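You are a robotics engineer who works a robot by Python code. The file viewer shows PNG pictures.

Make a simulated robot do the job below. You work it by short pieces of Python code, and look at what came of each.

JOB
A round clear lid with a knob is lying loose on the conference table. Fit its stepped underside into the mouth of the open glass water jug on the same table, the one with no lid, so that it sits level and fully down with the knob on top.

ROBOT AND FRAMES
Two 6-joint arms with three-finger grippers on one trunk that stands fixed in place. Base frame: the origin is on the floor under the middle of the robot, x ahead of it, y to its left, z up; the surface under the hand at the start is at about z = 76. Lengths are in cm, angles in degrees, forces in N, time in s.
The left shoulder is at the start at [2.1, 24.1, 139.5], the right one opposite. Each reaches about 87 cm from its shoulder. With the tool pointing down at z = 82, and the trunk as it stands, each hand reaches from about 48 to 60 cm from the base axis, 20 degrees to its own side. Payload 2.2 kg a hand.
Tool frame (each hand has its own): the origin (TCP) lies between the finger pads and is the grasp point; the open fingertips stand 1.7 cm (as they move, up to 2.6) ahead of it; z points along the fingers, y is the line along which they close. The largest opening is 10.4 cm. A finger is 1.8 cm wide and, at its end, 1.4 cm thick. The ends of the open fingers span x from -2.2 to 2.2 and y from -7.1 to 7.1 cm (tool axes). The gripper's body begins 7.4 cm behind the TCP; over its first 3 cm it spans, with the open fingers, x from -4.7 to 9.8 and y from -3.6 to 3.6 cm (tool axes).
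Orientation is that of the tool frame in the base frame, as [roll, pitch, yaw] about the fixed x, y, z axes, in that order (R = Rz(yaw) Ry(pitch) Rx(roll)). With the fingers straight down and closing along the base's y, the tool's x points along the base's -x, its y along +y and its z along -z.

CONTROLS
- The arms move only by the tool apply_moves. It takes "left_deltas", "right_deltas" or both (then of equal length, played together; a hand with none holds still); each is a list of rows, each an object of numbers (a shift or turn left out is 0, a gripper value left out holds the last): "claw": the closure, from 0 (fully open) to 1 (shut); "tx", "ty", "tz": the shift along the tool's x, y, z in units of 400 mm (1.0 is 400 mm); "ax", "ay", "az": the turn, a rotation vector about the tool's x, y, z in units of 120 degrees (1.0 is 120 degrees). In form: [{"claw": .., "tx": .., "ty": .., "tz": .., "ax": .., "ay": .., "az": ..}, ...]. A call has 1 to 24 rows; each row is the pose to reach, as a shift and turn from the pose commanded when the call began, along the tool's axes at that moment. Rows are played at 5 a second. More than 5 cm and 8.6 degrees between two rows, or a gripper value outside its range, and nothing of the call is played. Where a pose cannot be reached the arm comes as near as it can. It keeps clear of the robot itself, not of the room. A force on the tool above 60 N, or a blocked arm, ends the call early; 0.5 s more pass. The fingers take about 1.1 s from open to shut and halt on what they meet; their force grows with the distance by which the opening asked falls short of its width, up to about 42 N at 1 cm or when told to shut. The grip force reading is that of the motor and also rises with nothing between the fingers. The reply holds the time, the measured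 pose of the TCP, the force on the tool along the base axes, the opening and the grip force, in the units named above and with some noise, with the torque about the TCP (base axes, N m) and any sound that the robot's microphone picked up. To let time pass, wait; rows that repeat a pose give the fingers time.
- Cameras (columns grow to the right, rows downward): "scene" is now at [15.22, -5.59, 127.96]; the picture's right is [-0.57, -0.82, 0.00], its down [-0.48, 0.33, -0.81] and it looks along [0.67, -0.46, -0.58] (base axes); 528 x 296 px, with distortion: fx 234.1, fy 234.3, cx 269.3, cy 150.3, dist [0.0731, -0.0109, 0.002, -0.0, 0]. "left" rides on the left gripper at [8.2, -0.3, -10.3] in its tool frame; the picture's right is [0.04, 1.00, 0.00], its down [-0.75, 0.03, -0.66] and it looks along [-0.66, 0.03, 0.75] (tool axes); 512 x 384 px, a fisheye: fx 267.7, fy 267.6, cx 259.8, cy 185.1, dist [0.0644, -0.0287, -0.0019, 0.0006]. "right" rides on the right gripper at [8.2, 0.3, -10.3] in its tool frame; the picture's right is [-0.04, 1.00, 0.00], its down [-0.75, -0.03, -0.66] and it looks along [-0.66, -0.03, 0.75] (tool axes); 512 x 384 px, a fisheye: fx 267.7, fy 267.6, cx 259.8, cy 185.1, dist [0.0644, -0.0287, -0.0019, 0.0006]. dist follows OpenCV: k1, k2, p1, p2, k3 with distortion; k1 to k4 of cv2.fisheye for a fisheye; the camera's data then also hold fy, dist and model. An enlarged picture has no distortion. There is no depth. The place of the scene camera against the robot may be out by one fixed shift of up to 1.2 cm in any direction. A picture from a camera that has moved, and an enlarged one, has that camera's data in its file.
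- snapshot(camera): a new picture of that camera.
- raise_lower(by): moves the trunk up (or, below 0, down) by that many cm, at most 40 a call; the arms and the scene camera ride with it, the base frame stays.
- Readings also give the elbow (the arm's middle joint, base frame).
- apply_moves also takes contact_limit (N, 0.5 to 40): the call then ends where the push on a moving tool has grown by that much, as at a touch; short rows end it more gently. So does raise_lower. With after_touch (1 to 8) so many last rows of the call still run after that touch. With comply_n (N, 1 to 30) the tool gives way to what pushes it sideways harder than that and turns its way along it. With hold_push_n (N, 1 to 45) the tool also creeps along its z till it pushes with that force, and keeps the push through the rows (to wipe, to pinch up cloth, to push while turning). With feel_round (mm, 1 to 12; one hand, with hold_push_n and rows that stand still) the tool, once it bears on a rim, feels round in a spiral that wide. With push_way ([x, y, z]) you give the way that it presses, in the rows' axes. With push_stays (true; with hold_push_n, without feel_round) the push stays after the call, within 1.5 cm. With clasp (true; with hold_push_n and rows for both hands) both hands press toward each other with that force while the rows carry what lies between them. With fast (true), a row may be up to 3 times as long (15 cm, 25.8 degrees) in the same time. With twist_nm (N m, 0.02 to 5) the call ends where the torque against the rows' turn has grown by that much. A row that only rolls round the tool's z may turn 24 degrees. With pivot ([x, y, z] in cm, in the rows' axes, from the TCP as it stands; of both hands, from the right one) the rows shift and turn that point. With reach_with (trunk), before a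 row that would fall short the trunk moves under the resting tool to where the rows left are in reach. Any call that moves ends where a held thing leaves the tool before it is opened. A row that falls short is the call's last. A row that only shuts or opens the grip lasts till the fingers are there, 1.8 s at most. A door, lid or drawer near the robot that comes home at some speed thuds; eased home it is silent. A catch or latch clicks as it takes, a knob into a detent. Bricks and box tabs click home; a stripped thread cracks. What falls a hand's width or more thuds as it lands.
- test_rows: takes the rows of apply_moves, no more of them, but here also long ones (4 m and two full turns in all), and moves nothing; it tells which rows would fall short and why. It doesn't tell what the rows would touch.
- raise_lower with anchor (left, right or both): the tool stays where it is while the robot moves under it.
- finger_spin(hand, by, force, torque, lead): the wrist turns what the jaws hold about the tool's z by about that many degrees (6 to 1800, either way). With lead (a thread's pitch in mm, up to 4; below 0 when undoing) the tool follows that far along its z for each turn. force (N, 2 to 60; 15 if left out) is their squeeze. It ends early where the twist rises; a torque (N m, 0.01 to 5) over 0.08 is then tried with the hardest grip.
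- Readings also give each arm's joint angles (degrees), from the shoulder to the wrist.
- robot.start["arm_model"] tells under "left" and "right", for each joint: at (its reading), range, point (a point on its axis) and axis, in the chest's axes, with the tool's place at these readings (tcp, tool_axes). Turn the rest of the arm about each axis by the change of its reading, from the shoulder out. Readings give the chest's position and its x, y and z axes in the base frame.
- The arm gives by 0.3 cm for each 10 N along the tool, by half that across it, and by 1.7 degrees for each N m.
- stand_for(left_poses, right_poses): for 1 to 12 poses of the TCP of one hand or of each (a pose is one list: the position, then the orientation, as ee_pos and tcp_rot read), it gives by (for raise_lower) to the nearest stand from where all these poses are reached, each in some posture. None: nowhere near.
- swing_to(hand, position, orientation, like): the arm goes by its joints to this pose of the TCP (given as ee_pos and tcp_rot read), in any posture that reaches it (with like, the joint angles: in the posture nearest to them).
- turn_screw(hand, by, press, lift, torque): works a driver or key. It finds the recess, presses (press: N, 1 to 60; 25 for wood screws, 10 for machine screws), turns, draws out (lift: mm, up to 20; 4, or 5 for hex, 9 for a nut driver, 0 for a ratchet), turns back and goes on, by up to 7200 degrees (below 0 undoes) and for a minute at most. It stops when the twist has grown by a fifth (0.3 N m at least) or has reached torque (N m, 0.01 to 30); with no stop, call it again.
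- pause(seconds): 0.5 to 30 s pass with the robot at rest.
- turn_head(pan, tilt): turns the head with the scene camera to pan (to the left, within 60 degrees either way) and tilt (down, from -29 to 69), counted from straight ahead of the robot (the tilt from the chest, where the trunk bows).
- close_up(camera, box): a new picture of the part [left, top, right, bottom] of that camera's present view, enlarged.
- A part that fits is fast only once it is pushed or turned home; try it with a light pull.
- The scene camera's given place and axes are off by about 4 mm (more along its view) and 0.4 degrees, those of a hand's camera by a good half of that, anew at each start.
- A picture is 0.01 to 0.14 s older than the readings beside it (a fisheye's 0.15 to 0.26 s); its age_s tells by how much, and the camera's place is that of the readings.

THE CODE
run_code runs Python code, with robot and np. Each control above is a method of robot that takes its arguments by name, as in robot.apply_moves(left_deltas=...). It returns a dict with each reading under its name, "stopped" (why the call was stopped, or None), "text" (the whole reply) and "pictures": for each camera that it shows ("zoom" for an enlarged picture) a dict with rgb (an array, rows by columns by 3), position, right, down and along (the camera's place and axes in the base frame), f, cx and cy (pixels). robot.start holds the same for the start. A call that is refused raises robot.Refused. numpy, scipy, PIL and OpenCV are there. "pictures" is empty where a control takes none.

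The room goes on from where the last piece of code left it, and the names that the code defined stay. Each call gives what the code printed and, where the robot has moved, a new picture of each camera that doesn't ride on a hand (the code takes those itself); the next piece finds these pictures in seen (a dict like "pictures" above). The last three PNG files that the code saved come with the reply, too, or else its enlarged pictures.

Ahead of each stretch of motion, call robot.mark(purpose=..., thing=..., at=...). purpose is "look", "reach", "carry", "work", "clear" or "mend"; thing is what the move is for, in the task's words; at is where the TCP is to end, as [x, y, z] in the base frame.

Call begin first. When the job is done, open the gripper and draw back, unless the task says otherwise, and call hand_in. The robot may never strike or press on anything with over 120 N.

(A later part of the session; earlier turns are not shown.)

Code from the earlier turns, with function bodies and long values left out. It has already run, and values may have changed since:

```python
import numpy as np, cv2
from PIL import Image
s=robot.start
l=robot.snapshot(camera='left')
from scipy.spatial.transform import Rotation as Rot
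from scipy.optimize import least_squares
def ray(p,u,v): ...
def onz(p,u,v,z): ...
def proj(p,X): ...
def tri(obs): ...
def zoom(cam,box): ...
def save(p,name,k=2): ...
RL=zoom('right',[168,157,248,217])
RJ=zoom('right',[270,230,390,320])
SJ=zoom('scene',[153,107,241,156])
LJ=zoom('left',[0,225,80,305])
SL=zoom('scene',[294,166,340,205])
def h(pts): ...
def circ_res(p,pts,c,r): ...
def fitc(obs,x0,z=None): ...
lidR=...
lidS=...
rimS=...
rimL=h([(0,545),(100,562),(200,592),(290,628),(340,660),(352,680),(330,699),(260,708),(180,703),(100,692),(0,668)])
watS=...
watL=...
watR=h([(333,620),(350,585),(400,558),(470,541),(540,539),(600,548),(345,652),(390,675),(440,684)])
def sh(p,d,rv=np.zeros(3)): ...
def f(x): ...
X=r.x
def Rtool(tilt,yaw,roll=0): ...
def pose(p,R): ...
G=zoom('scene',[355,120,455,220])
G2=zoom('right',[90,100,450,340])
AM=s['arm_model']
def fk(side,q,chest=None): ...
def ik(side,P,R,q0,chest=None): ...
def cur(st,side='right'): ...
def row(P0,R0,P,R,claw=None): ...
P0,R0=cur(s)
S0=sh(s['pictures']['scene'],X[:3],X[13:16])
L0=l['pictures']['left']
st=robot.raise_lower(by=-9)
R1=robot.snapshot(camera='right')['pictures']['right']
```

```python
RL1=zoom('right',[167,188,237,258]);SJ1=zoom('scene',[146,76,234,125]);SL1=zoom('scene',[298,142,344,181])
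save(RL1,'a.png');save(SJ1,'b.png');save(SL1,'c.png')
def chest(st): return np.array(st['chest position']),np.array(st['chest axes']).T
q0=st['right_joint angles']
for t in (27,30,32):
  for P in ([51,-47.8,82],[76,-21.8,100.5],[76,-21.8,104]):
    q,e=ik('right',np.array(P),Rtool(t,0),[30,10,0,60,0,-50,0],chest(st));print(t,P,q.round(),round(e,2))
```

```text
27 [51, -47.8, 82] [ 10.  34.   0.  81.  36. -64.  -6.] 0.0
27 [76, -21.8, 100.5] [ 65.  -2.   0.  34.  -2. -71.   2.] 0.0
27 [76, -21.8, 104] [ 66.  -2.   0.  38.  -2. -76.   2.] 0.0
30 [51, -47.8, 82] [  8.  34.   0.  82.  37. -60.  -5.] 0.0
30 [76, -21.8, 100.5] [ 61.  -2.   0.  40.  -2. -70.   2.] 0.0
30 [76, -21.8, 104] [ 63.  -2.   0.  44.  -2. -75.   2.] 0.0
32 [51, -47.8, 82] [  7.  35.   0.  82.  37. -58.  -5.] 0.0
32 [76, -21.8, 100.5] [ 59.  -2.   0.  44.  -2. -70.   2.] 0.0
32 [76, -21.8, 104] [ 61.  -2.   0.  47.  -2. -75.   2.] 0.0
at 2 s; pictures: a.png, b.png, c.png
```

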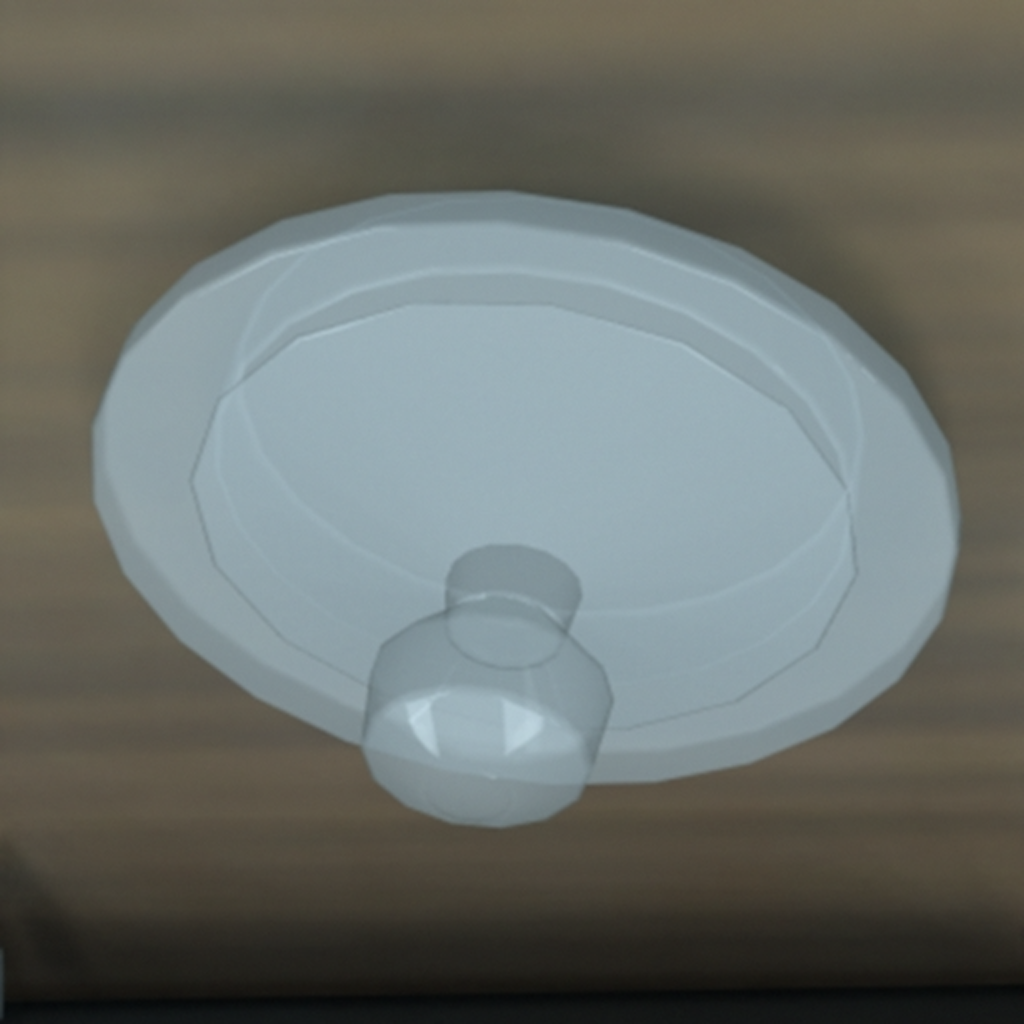

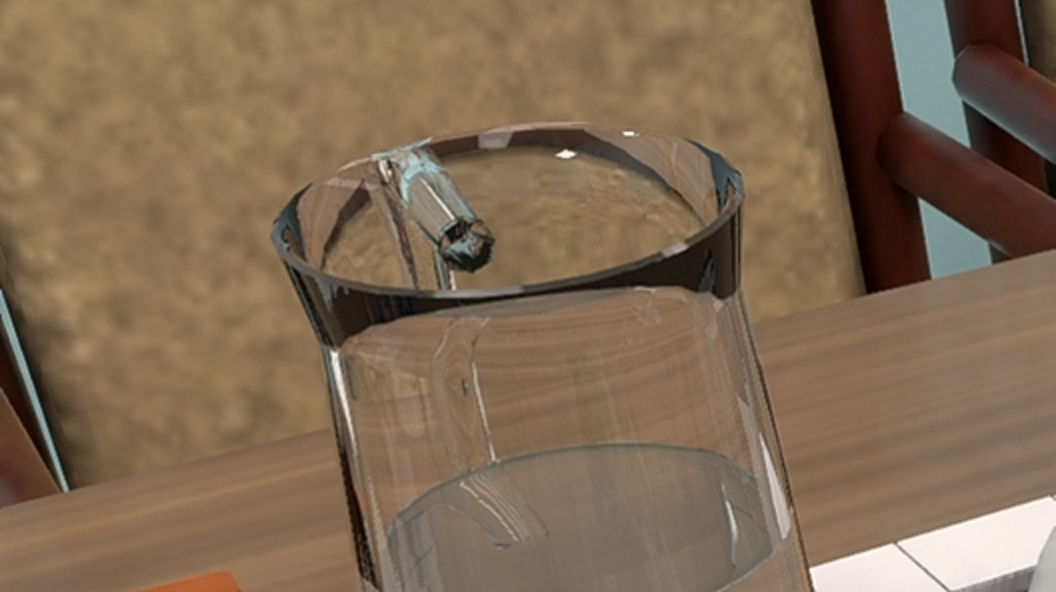

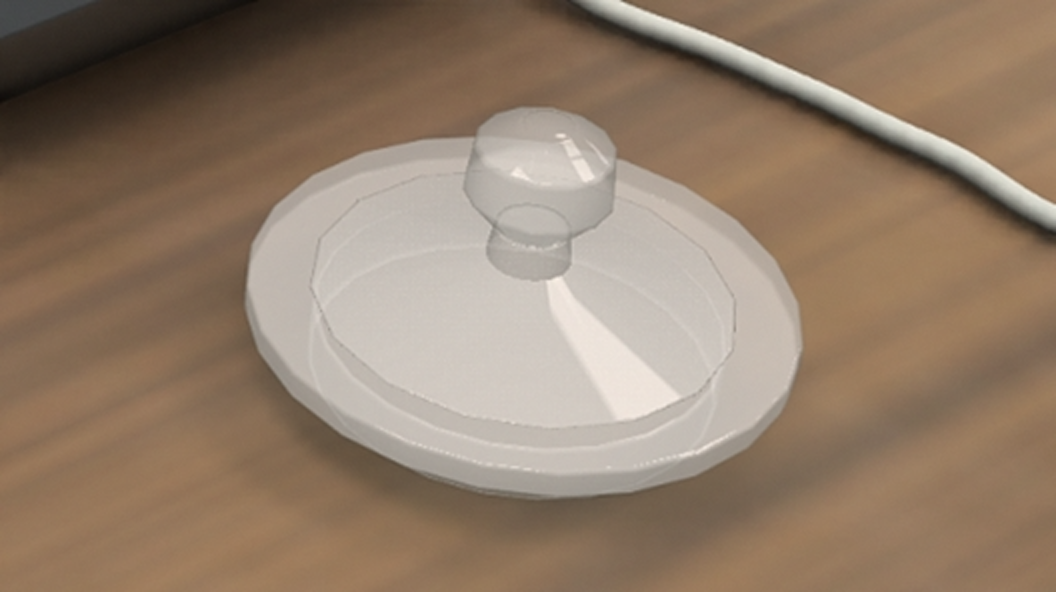

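```python
from scipy.spatial.transform import Slerp
from scipy.interpolate import CubicSpline
def ease(n):
    u=np.arange(1,n+1)/n
    return 0.5*(1-np.cos(np.pi*u))*0.75+0.25*u
def path(P0,R0,ctrl,R1,n,c0=None,c1=None):
    # Bezier through control points, eased
    C=np.array([P0]+[np.array(c,float) for c in ctrl]);from math import comb
    m=len(C)-1;uu=np.linspace(0,1,400)
    B=sum(comb(m,i)*((1-uu)**(m-i)*uu**i)[:,None]*C[i] for i in range(m+1))
    L=np.r_[0,np.cumsum(np.linalg.norm(np.diff(B,axis=0),axis=1))];L/=max(L[-1],1e-9)
    sl=Slerp([0,1],Rot.from_matrix([R0,R1]));rows=[];Ps=[]
    for e in ease(n):
        e=min(e,1.0);P=np.array([np.interp(e,L,B[:,k]) for k in range(3)]);R=sl(e).as_matrix()
        rows.append(row(P0,R0,P,R,None if c1 is None else c0+(c1-c0)*e));Ps.append((P,R))
    return rows,Ps
RG=Rtool(28,0);zt=RG[:,2]
P0,R0=cur(st)
pre=np.array([51.8,-47.8,80.4])-6.8*zt
rows,Ps=path(P0,R0,[[39,-44,93],pre],RG,11,0,0.38)
print(pre,robot.test_rows(right_deltas=rows)['text'])
q=q0
for P,R in Ps:
    q,e=ik('right',P,R,q,chest(st));print(P.round(1),q.round(),round(e,2))
robot.mark(purpose='reach',thing='round clear lid',at=[float(v) for v in pre])
st=robot.apply_moves(right_deltas=rows);print(st['text'])
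R2=robot.snapshot(camera='right')['pictures']['right'];save(R2,'a.png')
```

```text
[ 48.60759337 -47.8         86.40404363] every row is in reach
[ 27.2 -37.6  96.5] [-19.  75.   0. 136.  64. -85.  44.] 0.0
[ 28.7 -38.4  96. ] [-18.  73.   0. 133.  63. -85.  41.] 0.0
[ 30.8 -39.5  95.3] [-16.  69.   0. 130.  60. -86.  37.] 0.0
[ 33.4 -40.8  94.3] [-13.  64.   0. 125.  56. -85.  31.] 0.0
[ 36.2 -42.2  93.2] [-10.  59.   0. 120.  52. -84.  26.] 0.0
[ 39.1 -43.6  91.9] [ -7.  54.   0. 115.  49. -82.  20.] 0.0
[ 41.9 -44.9  90.5] [ -4.  50.   0. 109.  46. -79.  15.] 0.0
[ 44.4 -46.   89.1] [ -1.  47.   0. 103.  43. -75.  10.] 0.0
[ 46.4 -46.9  87.9] [  1.  44.   0.  98.  42. -71.   6.] 0.0
[ 47.8 -47.5  86.9] [  3.  42.   0.  95.  41. -69.   3.] 0.0
[ 48.6 -47.8  86.4] [  4.  41.   0.  92.  40. -67.   2.] 0.0
clock: 4.9
left_ee_pos: [50.03, 24.09, 89.76]
left_tcp_rot: [180.0, 0.0, -179.9]
left_ft_force: [0.9, 0.5, -0.2]
left_moment: [-0.02, -0.01, 0.01]
left_gripper_width: 10.42
left_finger_force: 0.1
left_joint angles: [26.5, 0.0, 0.0, 89.0, 0.0, -114.3, 0.0]
left_elbow: [19.9, 24.13, 100.89]
right_ee_pos: [48.5, -47.75, 86.31]
right_tcp_rot: [-179.8, 28.0, -179.7]
right_ft_force: [-1.3, -1.2, -0.5]
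right_moment: [0.01, 0.02, 0.02]
right_gripper_width: 6.47
right_finger_force: 0.1
right_joint angles: [3.8, 41.2, 0.0, 92.8, 40.2, -66.7, 1.9]
right_elbow: [6.47, -46.89, 104.81]
right joints allow a turn about the tool's z of: [170.0, -170.0]
trunk travel left (down, up): [-49.7, 24.5]
chest position: [0.52, -0.12, 130.56]
chest axes: [[0.9998, 0.0, -0.0206], [0.0, 1.0, 0.0001], [0.0206, -0.0001, 0.9998]]
head pan, tilt: [-34.4, 35.4]
at 5 s; pictures: scene, a.png
```

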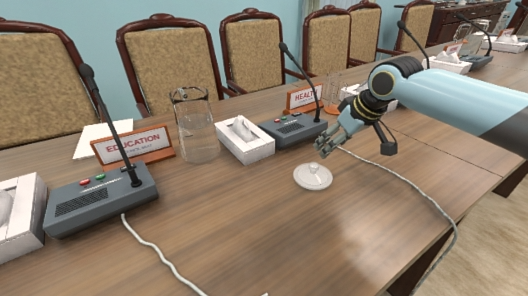

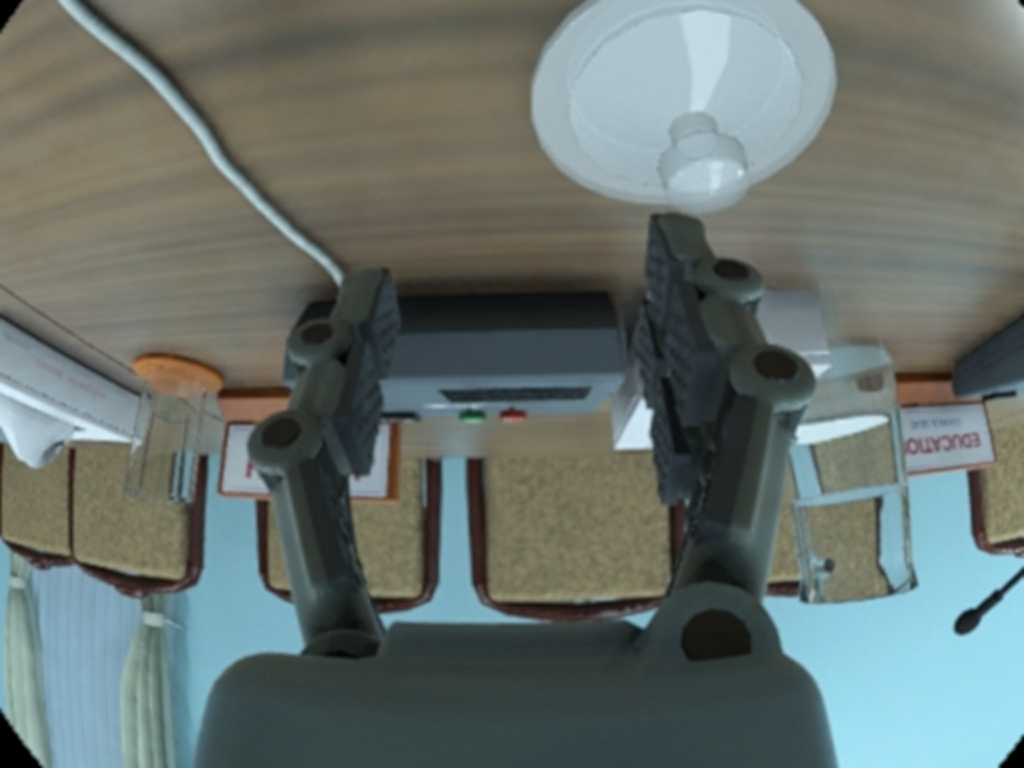

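```python
SL2=zoom('scene',[289,156,337,195]);RL2=zoom('right',[260,0,425,115]);RJ2=zoom('right',[385,230,475,320]);SJ2=zoom('scene',[146,76,234,125])
save(RL2,'a.png');save(SL2,'b.png');save(RJ2,'c.png')
print(np.abs(SJ2['rgb'].astype(float)-SJ1['rgb']).mean(),SJ2['position'],SJ1['position'])
print(cv2.phaseCorrelate(SJ1['rgb'][50:200,130:380].mean(2),SJ2['rgb'][50:200,130:380].mean(2)))
print(onz(R2,352,85,80.5))
```

```text
1.3039730070980071 [ 15.34  -5.59 118.93] [ 15.3   -5.59 118.94]
((-0.039961567940466125, -0.04846429201317903), 0.998318425064808)
[ 48.69294228 -42.01693616  80.5       ]
at 5 s; pictures: a.png, b.png, c.png
```

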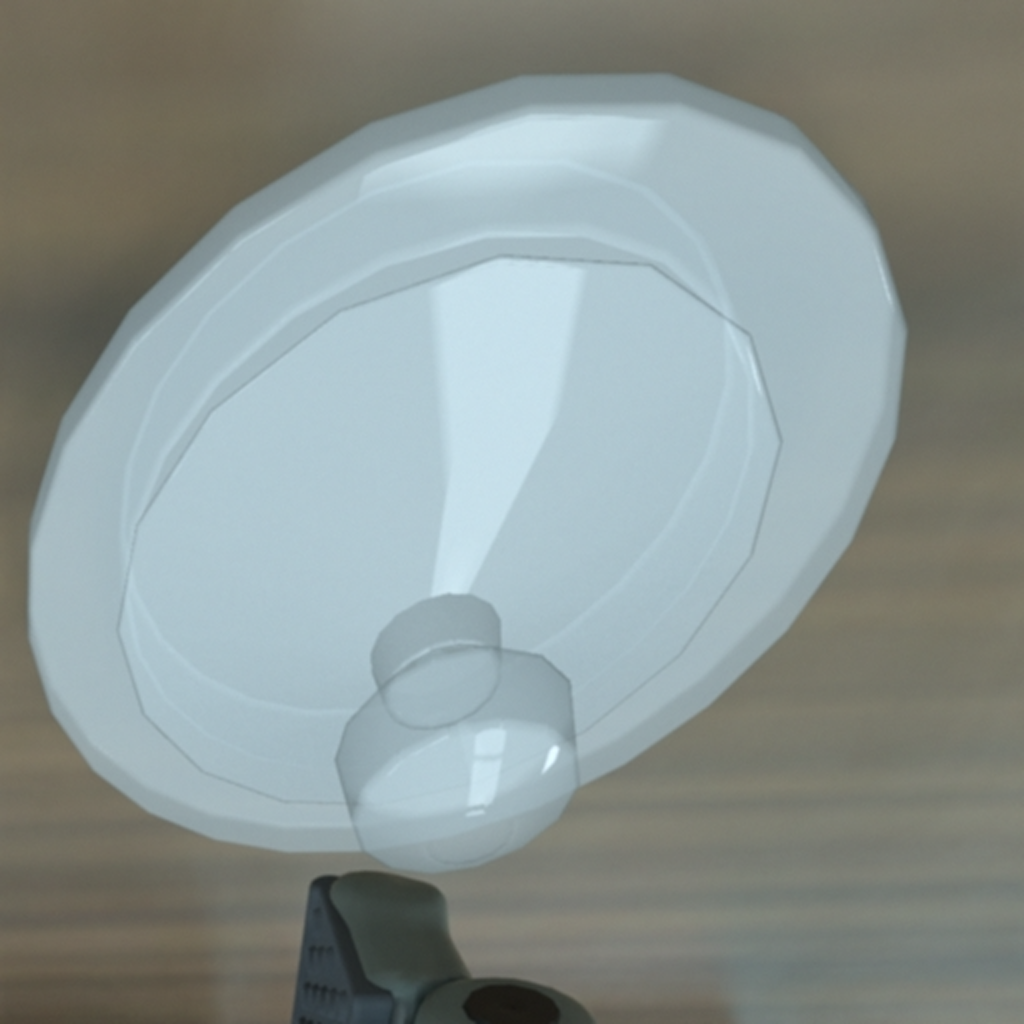

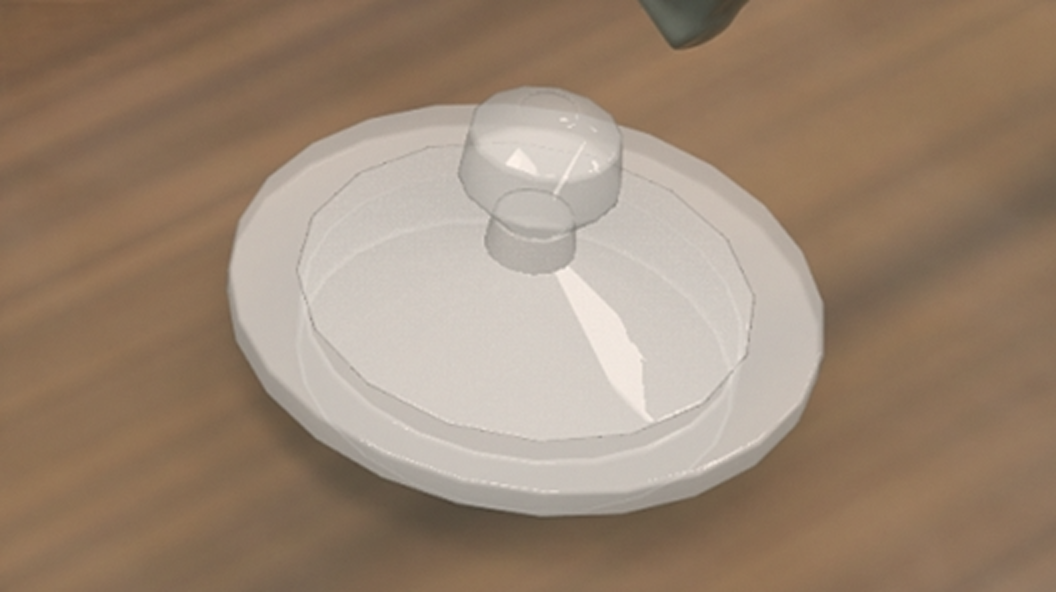

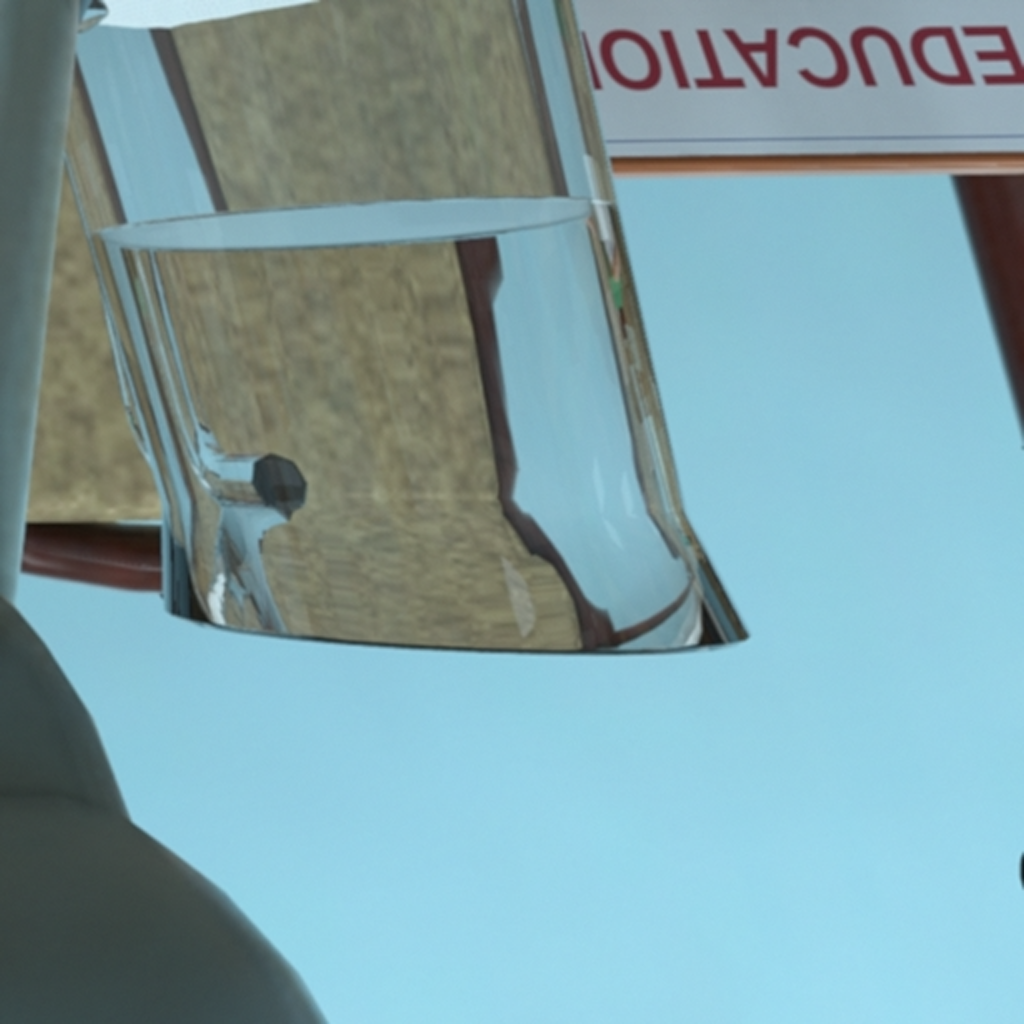

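```python
def cal(p,dc,rc,db=np.zeros(3)):
    A=np.stack([p['right'],p['down'],p['along']],1);q=dict(p)
    q['position']=p['position']+A@dc+db
    B=A@Rot.from_rotvec(np.radians(rc)).as_matrix()
    q['right'],q['down'],q['along']=B.T
    return q
lidR1=h([(395,226),(510,223),(285,253),(185,295),(625,241),(735,277),(830,335),(650,782),(750,762),(835,727),(902,678),(945,615),(258,697),(180,640),(123,570),(94,500)])
lidS1=h([(530,470),(600,469),(675,457),(740,430),(455,459),(385,436),(440,139),(370,150),(312,174),(270,210),(250,250),(685,185),(745,223),(785,268),(800,310)])
lidR2=h([(530,113),(680,105),(380,160),(240,241),(132,345),(800,148),(872,232),(905,330),(895,440),(853,542),(787,632),(708,706),(290,851),(215,838),(150,810),(95,770),(52,710),(29,635)])
lidS2=h([(550,492),(625,490),(700,470),(765,435),(460,477),(380,450),(440,105),(370,117),(310,143),(265,182),(238,225),(700,155),(765,202),(805,255),(822,305)])
rimS1=h([(271,235),(281,210),(310,184),(355,162),(480,130),(550,122),(620,125),(690,139),(730,160),(745,188),(730,217),(690,247),(620,274),(540,291),(450,297),(380,295),(320,281),(285,262)])
rimR2=h([(168,613),(215,627),(280,637),(400,647),(560,653),(660,653),(720,646),(748,637)])
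watR2=h([(97,235),(150,220),(250,208),(400,199),(530,197),(592,207),(540,225),(450,240),(300,250),(150,250)])
lidobs=[]
def model(x):
    return dict(d=x[:3],lid=x[3:7],rim=x[7:11],wat=np.r_[x[7:9],x[11:13]],rs=x[13:16],rr=x[16:19],rl=x[19:22],dr=x[22:25],dl=x[25:28],lid2=np.r_[x[28:30],x[5:7]])
extra=[]
def f(x):
    m=model(x)
    S=lambda p:cal(p,np.zeros(3),m['rs'],m['d']);R_=lambda p:cal(p,m['dr'],m['rr']);L=lambda p:cal(p,m['dl'],m['rl'])
    O=[(R_,RL,lidR,'lid'),(S,SL,lidS,'lid'),(R_,RL1,lidR1,'lid'),(S,SL1,lidS1,'lid'),(R_,RL2,lidR2,'lid2'),(S,SL2,lidS2,'lid2'),
       (S,SJ,rimS,'rim'),(S,SJ1,rimS1,'rim'),(L,LJ,rimL,'rim'),(R_,RJ2,rimR2,'rim'),(S,SJ,watS,'wat'),(L,LJ,watL,'wat'),(R_,RJ,watR,'wat'),(R_,RJ2,watR2,'wat')]
    O+=[(R_ if c=='r' else S,p,pts,k) for c,p,pts,k in extra]
    res=[circ_res(c(p),pts,m[k][:3],m[k][3]) for c,p,pts,k in O]
    f.last=[round(float(np.sqrt(np.mean(a**2))),3) for a in res]
    return np.concatenate([np.concatenate(res)/0.12,m['d']/0.8,m['rs']/0.3,m['rr']/0.2,m['rl']/0.2,m['dr']/0.2,m['dl']/0.2])
x0=np.r_[X[:13],np.zeros(15),48.7,-42]
r=least_squares(f,x0,jac='3-point');X2=r.x;M=model(X2);f(X2)
print({k:v.round(2) for k,v in M.items()},f.last)
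print(np.sqrt(np.diag(np.linalg.inv(r.jac.T@r.jac))).round(2))
Rc=lambda p:cal(p,M['dr'],M['rr']);Sc=lambda p:cal(p,np.zeros(3),M['rs'],M['d'])
# overlay of the lid's profile
def overlay(p,rings,k=2):
    im=cv2.resize(p['rgb'],None,fx=k,fy=k,interpolation=cv2.INTER_CUBIC).copy();th=np.linspace(0,2*np.pi,60)
    for c,rr in rings:
        uv=(proj(p,np.stack([c[0]+rr*np.cos(th),c[1]+rr*np.sin(th),np.full_like(th,c[2])],1))+.5)*k-.5
        for u,v in uv: cv2.circle(im,(int(round(u)),int(round(v))),1,(255,0,0),-1)
    return im
c=M['lid2']
prof=[(0,5.2),(-0.4,5.2),(-1.8,3.9),(1.15,.75),(2.1,1.4),(3.1,1.35),(3.7,.5)]
Image.fromarray(overlay(Rc(RL2),[([c[0],c[1],c[2]+dz],rr) for dz,rr in prof])).save('a.png')
Image.fromarray(overlay(Sc(SL2),[([c[0],c[1],c[2]+dz],rr) for dz,rr in prof])).save('b.png')
```

```text
{'d': array([ 0.66, -0.27,  0.56]), 'lid': array([ 51.71, -47.94,  78.08,   5.16]), 'rim': array([ 77.06, -21.93,  95.91,   4.97]), 'wat': array([ 77.06, -21.93,  87.79,   4.74]), 'rs': array([ 0.21, -0.13, -0.15]), 'rr': array([ 0.24, -0.16, -0.01]), 'rl': array([ 0.13, -0.07,  0.06]), 'dr': array([0.11, 0.12, 0.31]), 'dl': array([-0.08, -0.03, -0.04]), 'lid2': array([ 48.64, -42.09,  78.08,   5.16])} [0.06, 0.04, 0.083, 0.037, 0.037, 0.027, 0.034, 0.037, 0.052, 0.049, 0.108, 0.097, 0.068, 0.12]
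[0.24 0.29 0.21 0.17 0.19 0.18 0.02 0.14 0.18 0.14 0.03 0.15 0.03 0.17
 0.21 0.13 0.11 0.12 0.13 0.14 0.14 0.15 0.18 0.15 0.13 0.18 0.16 0.16
 0.16 0.18]
at 5 s; pictures: a.png, b.png
```

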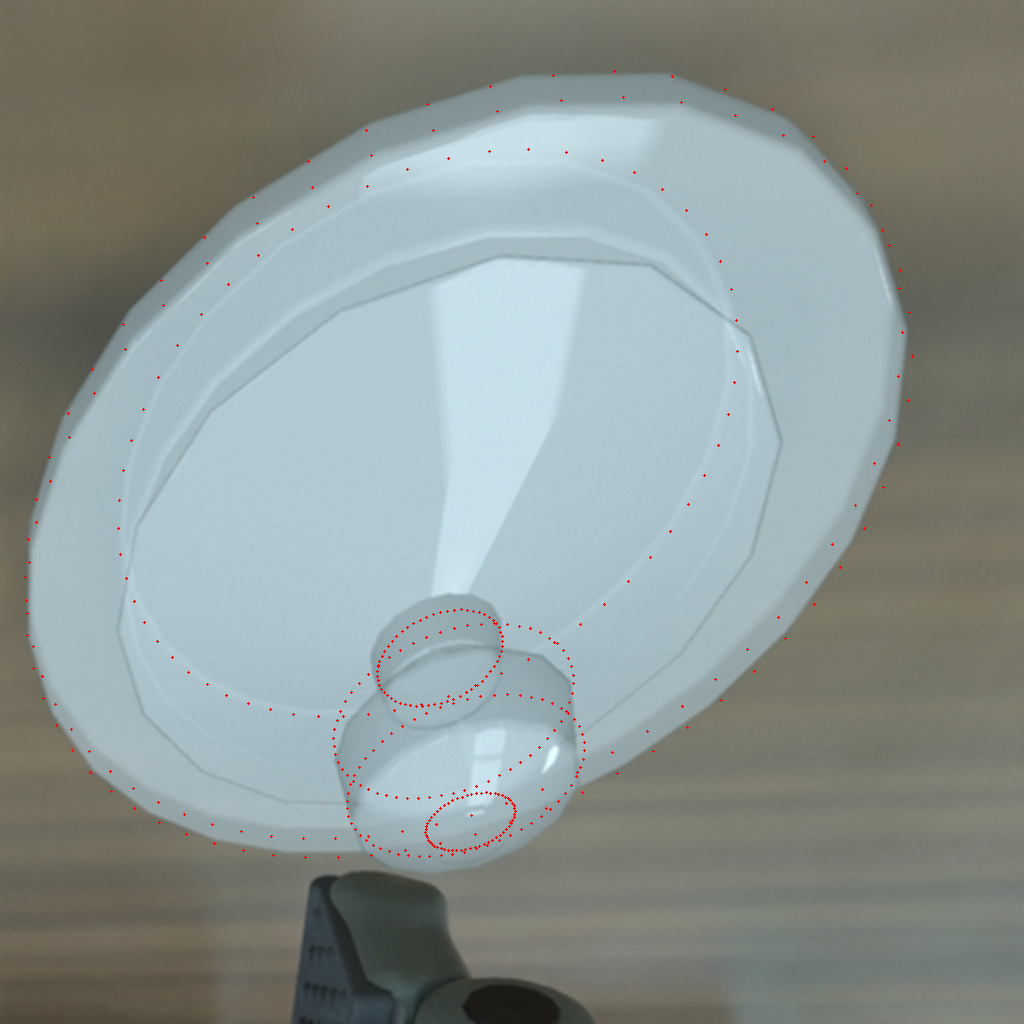

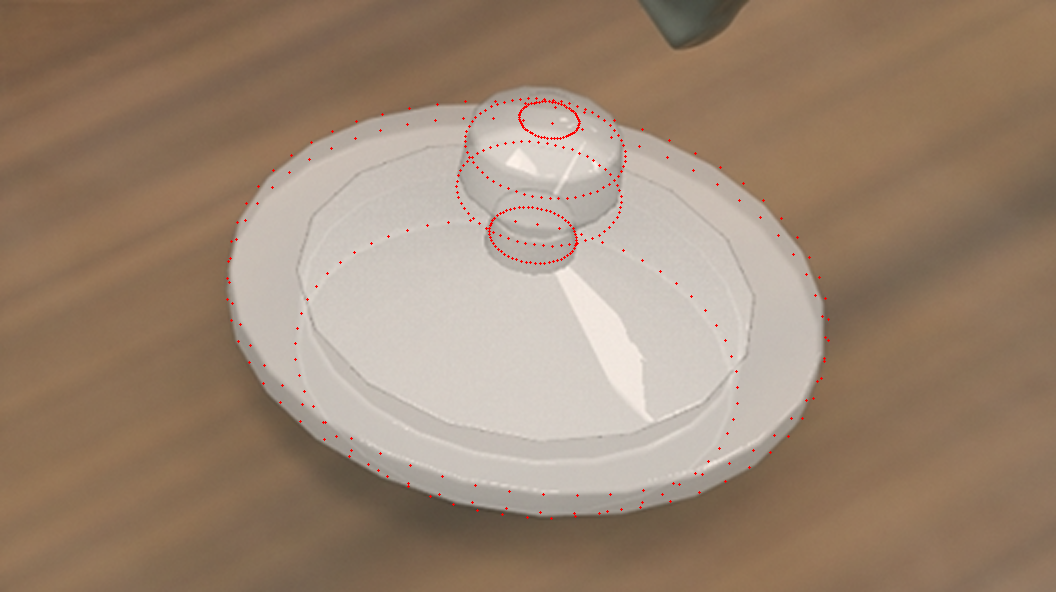

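```python
P0,R0=cur(st)
def toolpt(p,u,v,st,x=None,y=None):
    P,R=cur(st);o=R.T@(p['position']-P);d=R.T@ray(p,u,v)
    return o+d*((x-o[0])/d[0] if x is not None else (y-o[1])/d[1])
print('tip',toolpt(Rc(RL2),*h([318,878]),st,x=2.2),toolpt(Rc(RL2),*h([318,878]),st,y=3.23))
knob=np.array([48.64,-42.09,80.85]);gp=knob-1.55*zt
CP,CR=pre.copy(),RG.copy()   # commanded pose
rows,Ps=path(CP,CR,[[47.8,-43.5,86.8],[46.4,-42.09,87.0],gp],RG,8)
for P,R in Ps: print(P.round(2))
robot.mark(purpose='reach',thing='round clear lid',at=[float(v) for v in gp])
st=robot.apply_moves(right_deltas=rows);print(st['text']);CP=gp.copy()
R3=robot.snapshot(camera='right')['pictures']['right'];save(R3,'a.png')
save(zoom('scene',[285,145,345,195]),'b.png')
```

```text
tip [2.2        3.4929113  2.18135617] [2.67909574 3.23       1.12437957]
[ 48.5  -47.26  86.45]
[ 48.27 -46.26  86.54]
[ 47.89 -44.91  86.59]
[ 47.41 -43.41  86.29]
[ 47.26 -42.43  85.1 ]
[ 47.49 -42.15  83.74]
[ 47.75 -42.1   82.74]
[ 47.91 -42.09  82.22]
clock: 6.8
left_ee_pos: [50.04, 24.08, 89.76]
left_tcp_rot: [180.0, 0.0, -179.9]
left_ft_force: [-0.3, 0.0, -0.5]
left_moment: [-0.04, -0.02, 0.0]
left_gripper_width: 10.42
left_finger_force: 0.1
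left_joint angles: [26.5, 0.0, 0.0, 89.0, 0.0, -114.3, 0.0]
left_elbow: [19.9, 24.13, 100.89]
right_ee_pos: [47.99, -42.15, 82.12]
right_tcp_rot: [-179.9, 28.0, -179.8]
right_ft_force: [-0.1, -0.3, 0.7]
right_moment: [0.01, 0.03, -0.01]
right_gripper_width: 6.47
right_finger_force: 0.1
right_joint angles: [2.2, 30.7, 0.0, 93.9, 29.7, -66.4, 2.1]
right_elbow: [5.96, -41.51, 101.14]
right joints allow a turn about the tool's z of: [170.0, -170.0]
trunk travel left (down, up): [-49.7, 24.5]
chest position: [0.56, -0.12, 130.52]
chest axes: [[0.9998, 0.0, -0.0207], [0.0, 1.0, 0.0002], [0.0207, -0.0002, 0.9998]]
head pan, tilt: [-34.4, 35.4]
at 7 s; pictures: scene, a.png, b.png
```

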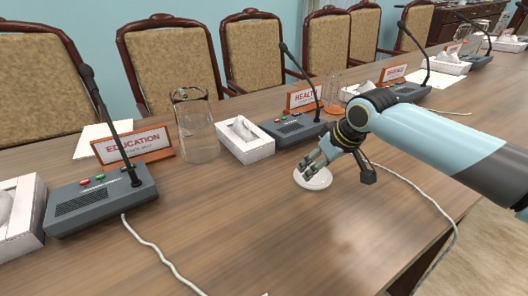

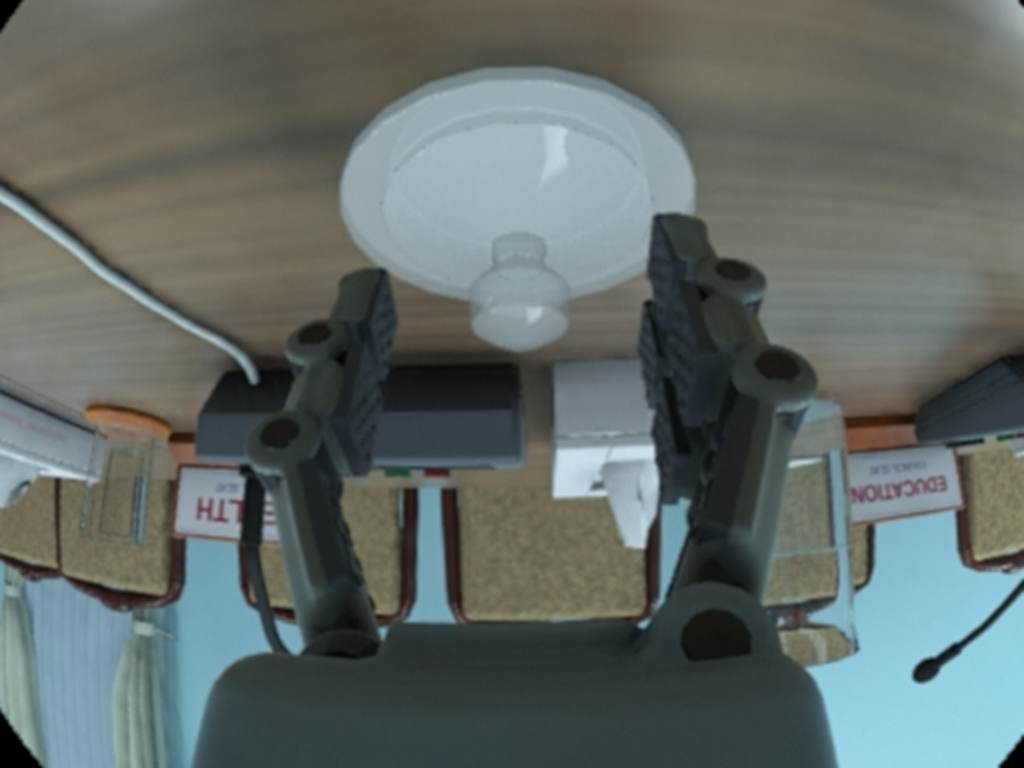

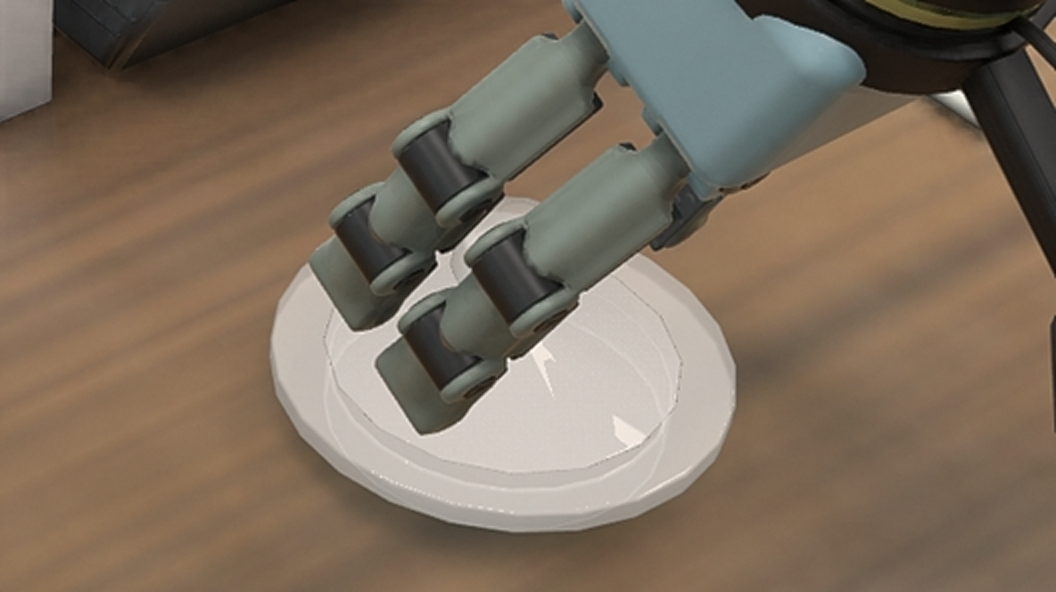

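```python
RL3=zoom('right',[160,15,360,200]);st3=st
c=M['lid2']
prof=[(0,5.16),(-0.4,5.16),(-1.8,3.85),(1.0,.8),(2.3,1.38),(3.35,1.33),(3.8,.5)]
Image.fromarray(overlay(Rc(RL3),[([c[0],c[1],c[2]+dz],rr) for dz,rr in prof])).save('a.png')
P,R=cur(st);print(R.T@(np.array([c[0],c[1],c[2]+2.85])-P))
```

```text
[-0.01863865  0.05920333  1.3569979 ]
at 7 s; pictures: a.png
```

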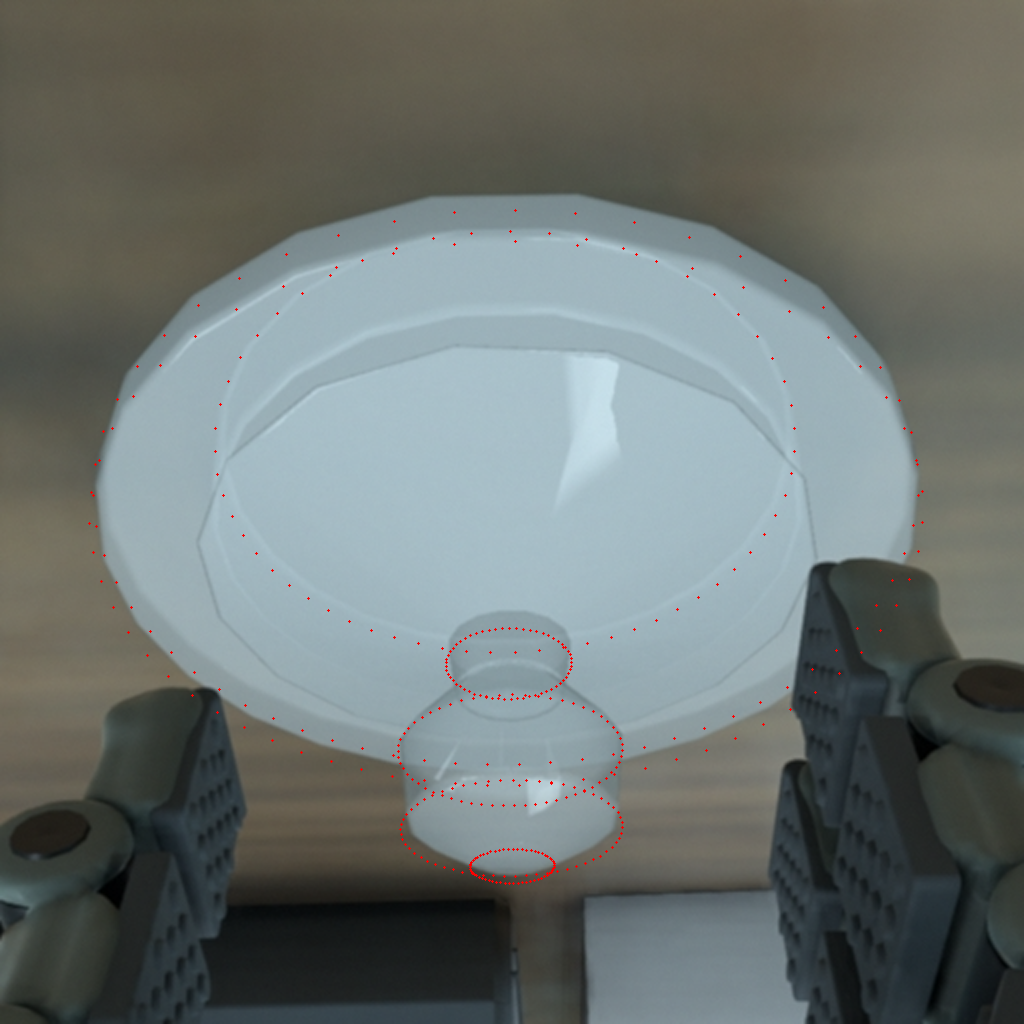

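```python
robot.mark(purpose='reach',thing='round clear lid',at=[float(v) for v in gp])
st=robot.apply_moves(right_deltas=[{'claw':0.6},{'claw':0.83}]);print(st['text'])
RL4=zoom('right',[160,15,360,200]);st4=st
Image.fromarray(overlay(Rc(RL4),[([c[0],c[1],c[2]+dz],rr) for dz,rr in prof])).save('a.png')
save(zoom('scene',[285,145,345,195]),'b.png')
```

```text
clock: 8.2
left_ee_pos: [50.03, 24.09, 89.76]
left_tcp_rot: [180.0, 0.0, -179.9]
left_ft_force: [-0.1, 0.5, -0.3]
left_mean force: [-0.15, 0.11, 0.23]
left_moment: [0.02, -0.02, -0.01]
left_gripper_width: 10.42
left_finger_force: 0.1
left_joint angles: [26.5, 0.0, 0.0, 89.0, 0.0, -114.3, 0.0]
left_elbow: [19.9, 24.13, 100.89]
right_ee_pos: [48.04, -42.15, 82.08]
right_tcp_rot: [-179.9, 28.0, -179.7]
right_ft_force: [0.1, -0.6, -0.9]
right_mean force: [-0.1, 0.06, -0.15]
right_moment: [-0.03, -0.05, -0.02]
right_gripper_width: 2.77
right_finger_force: 35.9
right_joint angles: [2.3, 30.7, 0.0, 93.8, 29.6, -66.4, 2.0]
right_elbow: [6.18, -41.48, 100.73]
right joints allow a turn about the tool's z of: [170.0, -170.0]
trunk travel left (down, up): [-49.7, 24.5]
chest position: [0.55, -0.11, 130.52]
chest axes: [[0.9998, 0.0, -0.0207], [0.0, 1.0, 0.0001], [0.0207, -0.0001, 0.9998]]
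head pan, tilt: [-34.4, 35.4]
at 8 s; pictures: scene, a.png, b.png
```

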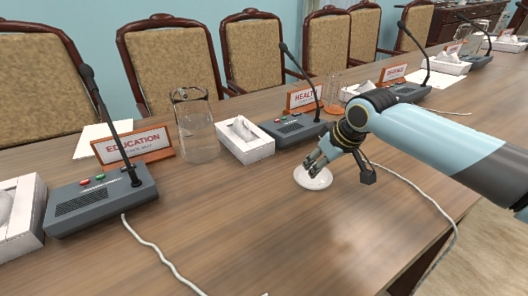

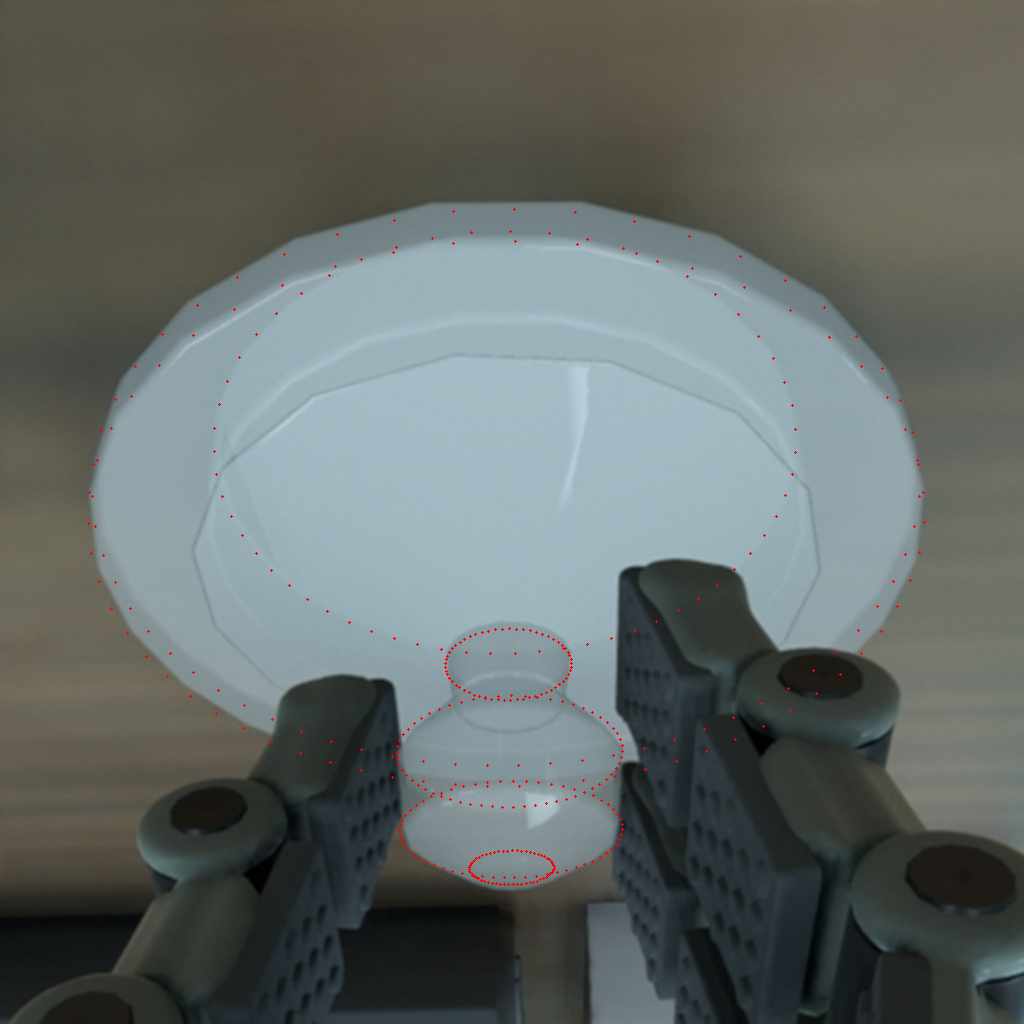

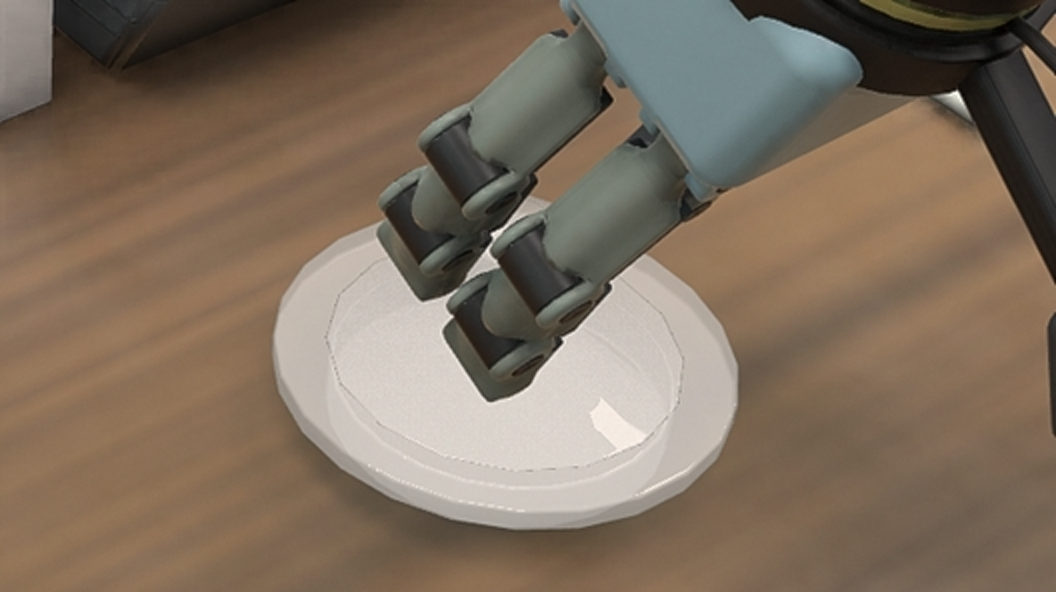

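```python
via=np.array([66,-34.5,105.0])
rows,Ps=path(CP,CR,[[48,-42,94],[54,-41,104],via],RG,14)
print(robot.test_rows(right_deltas=rows)['text'])
robot.mark(purpose='carry',thing='round clear lid',at=[float(v) for v in via])
st=robot.apply_moves(right_deltas=rows);print(st['text']);CP=via.copy();st5=st
R5=robot.snapshot(camera='right')['pictures']['right'];save(R5,'a.png')
RL5=zoom('right',[160,15,360,200]);save(RL5,'b.png')
uv=proj(Rc(R5),M['rim'][:3])[0];print(uv)
RJ5=zoom('right',[int(uv[0]-62),int(uv[1]-62),int(uv[0]+62),int(uv[1]+62)])
Image.fromarray(overlay(Rc(RJ5),[(M['rim'][:3],M['rim'][3]),(M['wat'][:3],M['wat'][3])])).save('c.png')
```

```text
every row is in reach
clock: 11.5
left_ee_pos: [50.05, 24.1, 89.74]
left_tcp_rot: [180.0, 0.0, -179.9]
left_ft_force: [0.3, -0.3, 0.0]
left_moment: [0.0, -0.01, -0.01]
left_gripper_width: 10.42
left_finger_force: 0.0
left_joint angles: [26.5, 0.0, 0.0, 89.0, 0.0, -114.3, 0.0]
left_elbow: [19.9, 24.13, 100.89]
right_ee_pos: [66.02, -34.28, 104.96]
right_tcp_rot: [-180.0, 28.0, -179.8]
right_ft_force: [-0.1, -0.4, -0.3]
right_moment: [-0.04, -0.01, -0.02]
right_gripper_width: 2.77
right_finger_force: 35.6
right_joint angles: [45.6, 13.6, 0.0, 78.8, 13.0, -95.5, -2.8]
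right_elbow: [28.16, -32.11, 108.92]
right joints allow a turn about the tool's z of: [170.0, -170.0]
trunk travel left (down, up): [-49.7, 24.5]
chest position: [0.57, -0.1, 130.52]
chest axes: [[0.9998, 0.0, -0.0208], [0.0, 1.0, 0.0], [0.0208, 0.0, 0.9998]]
head pan, tilt: [-34.4, 35.4]
[380.63213284 132.30941327]
at 11 s; pictures: scene, a.png, b.png, c.png
```

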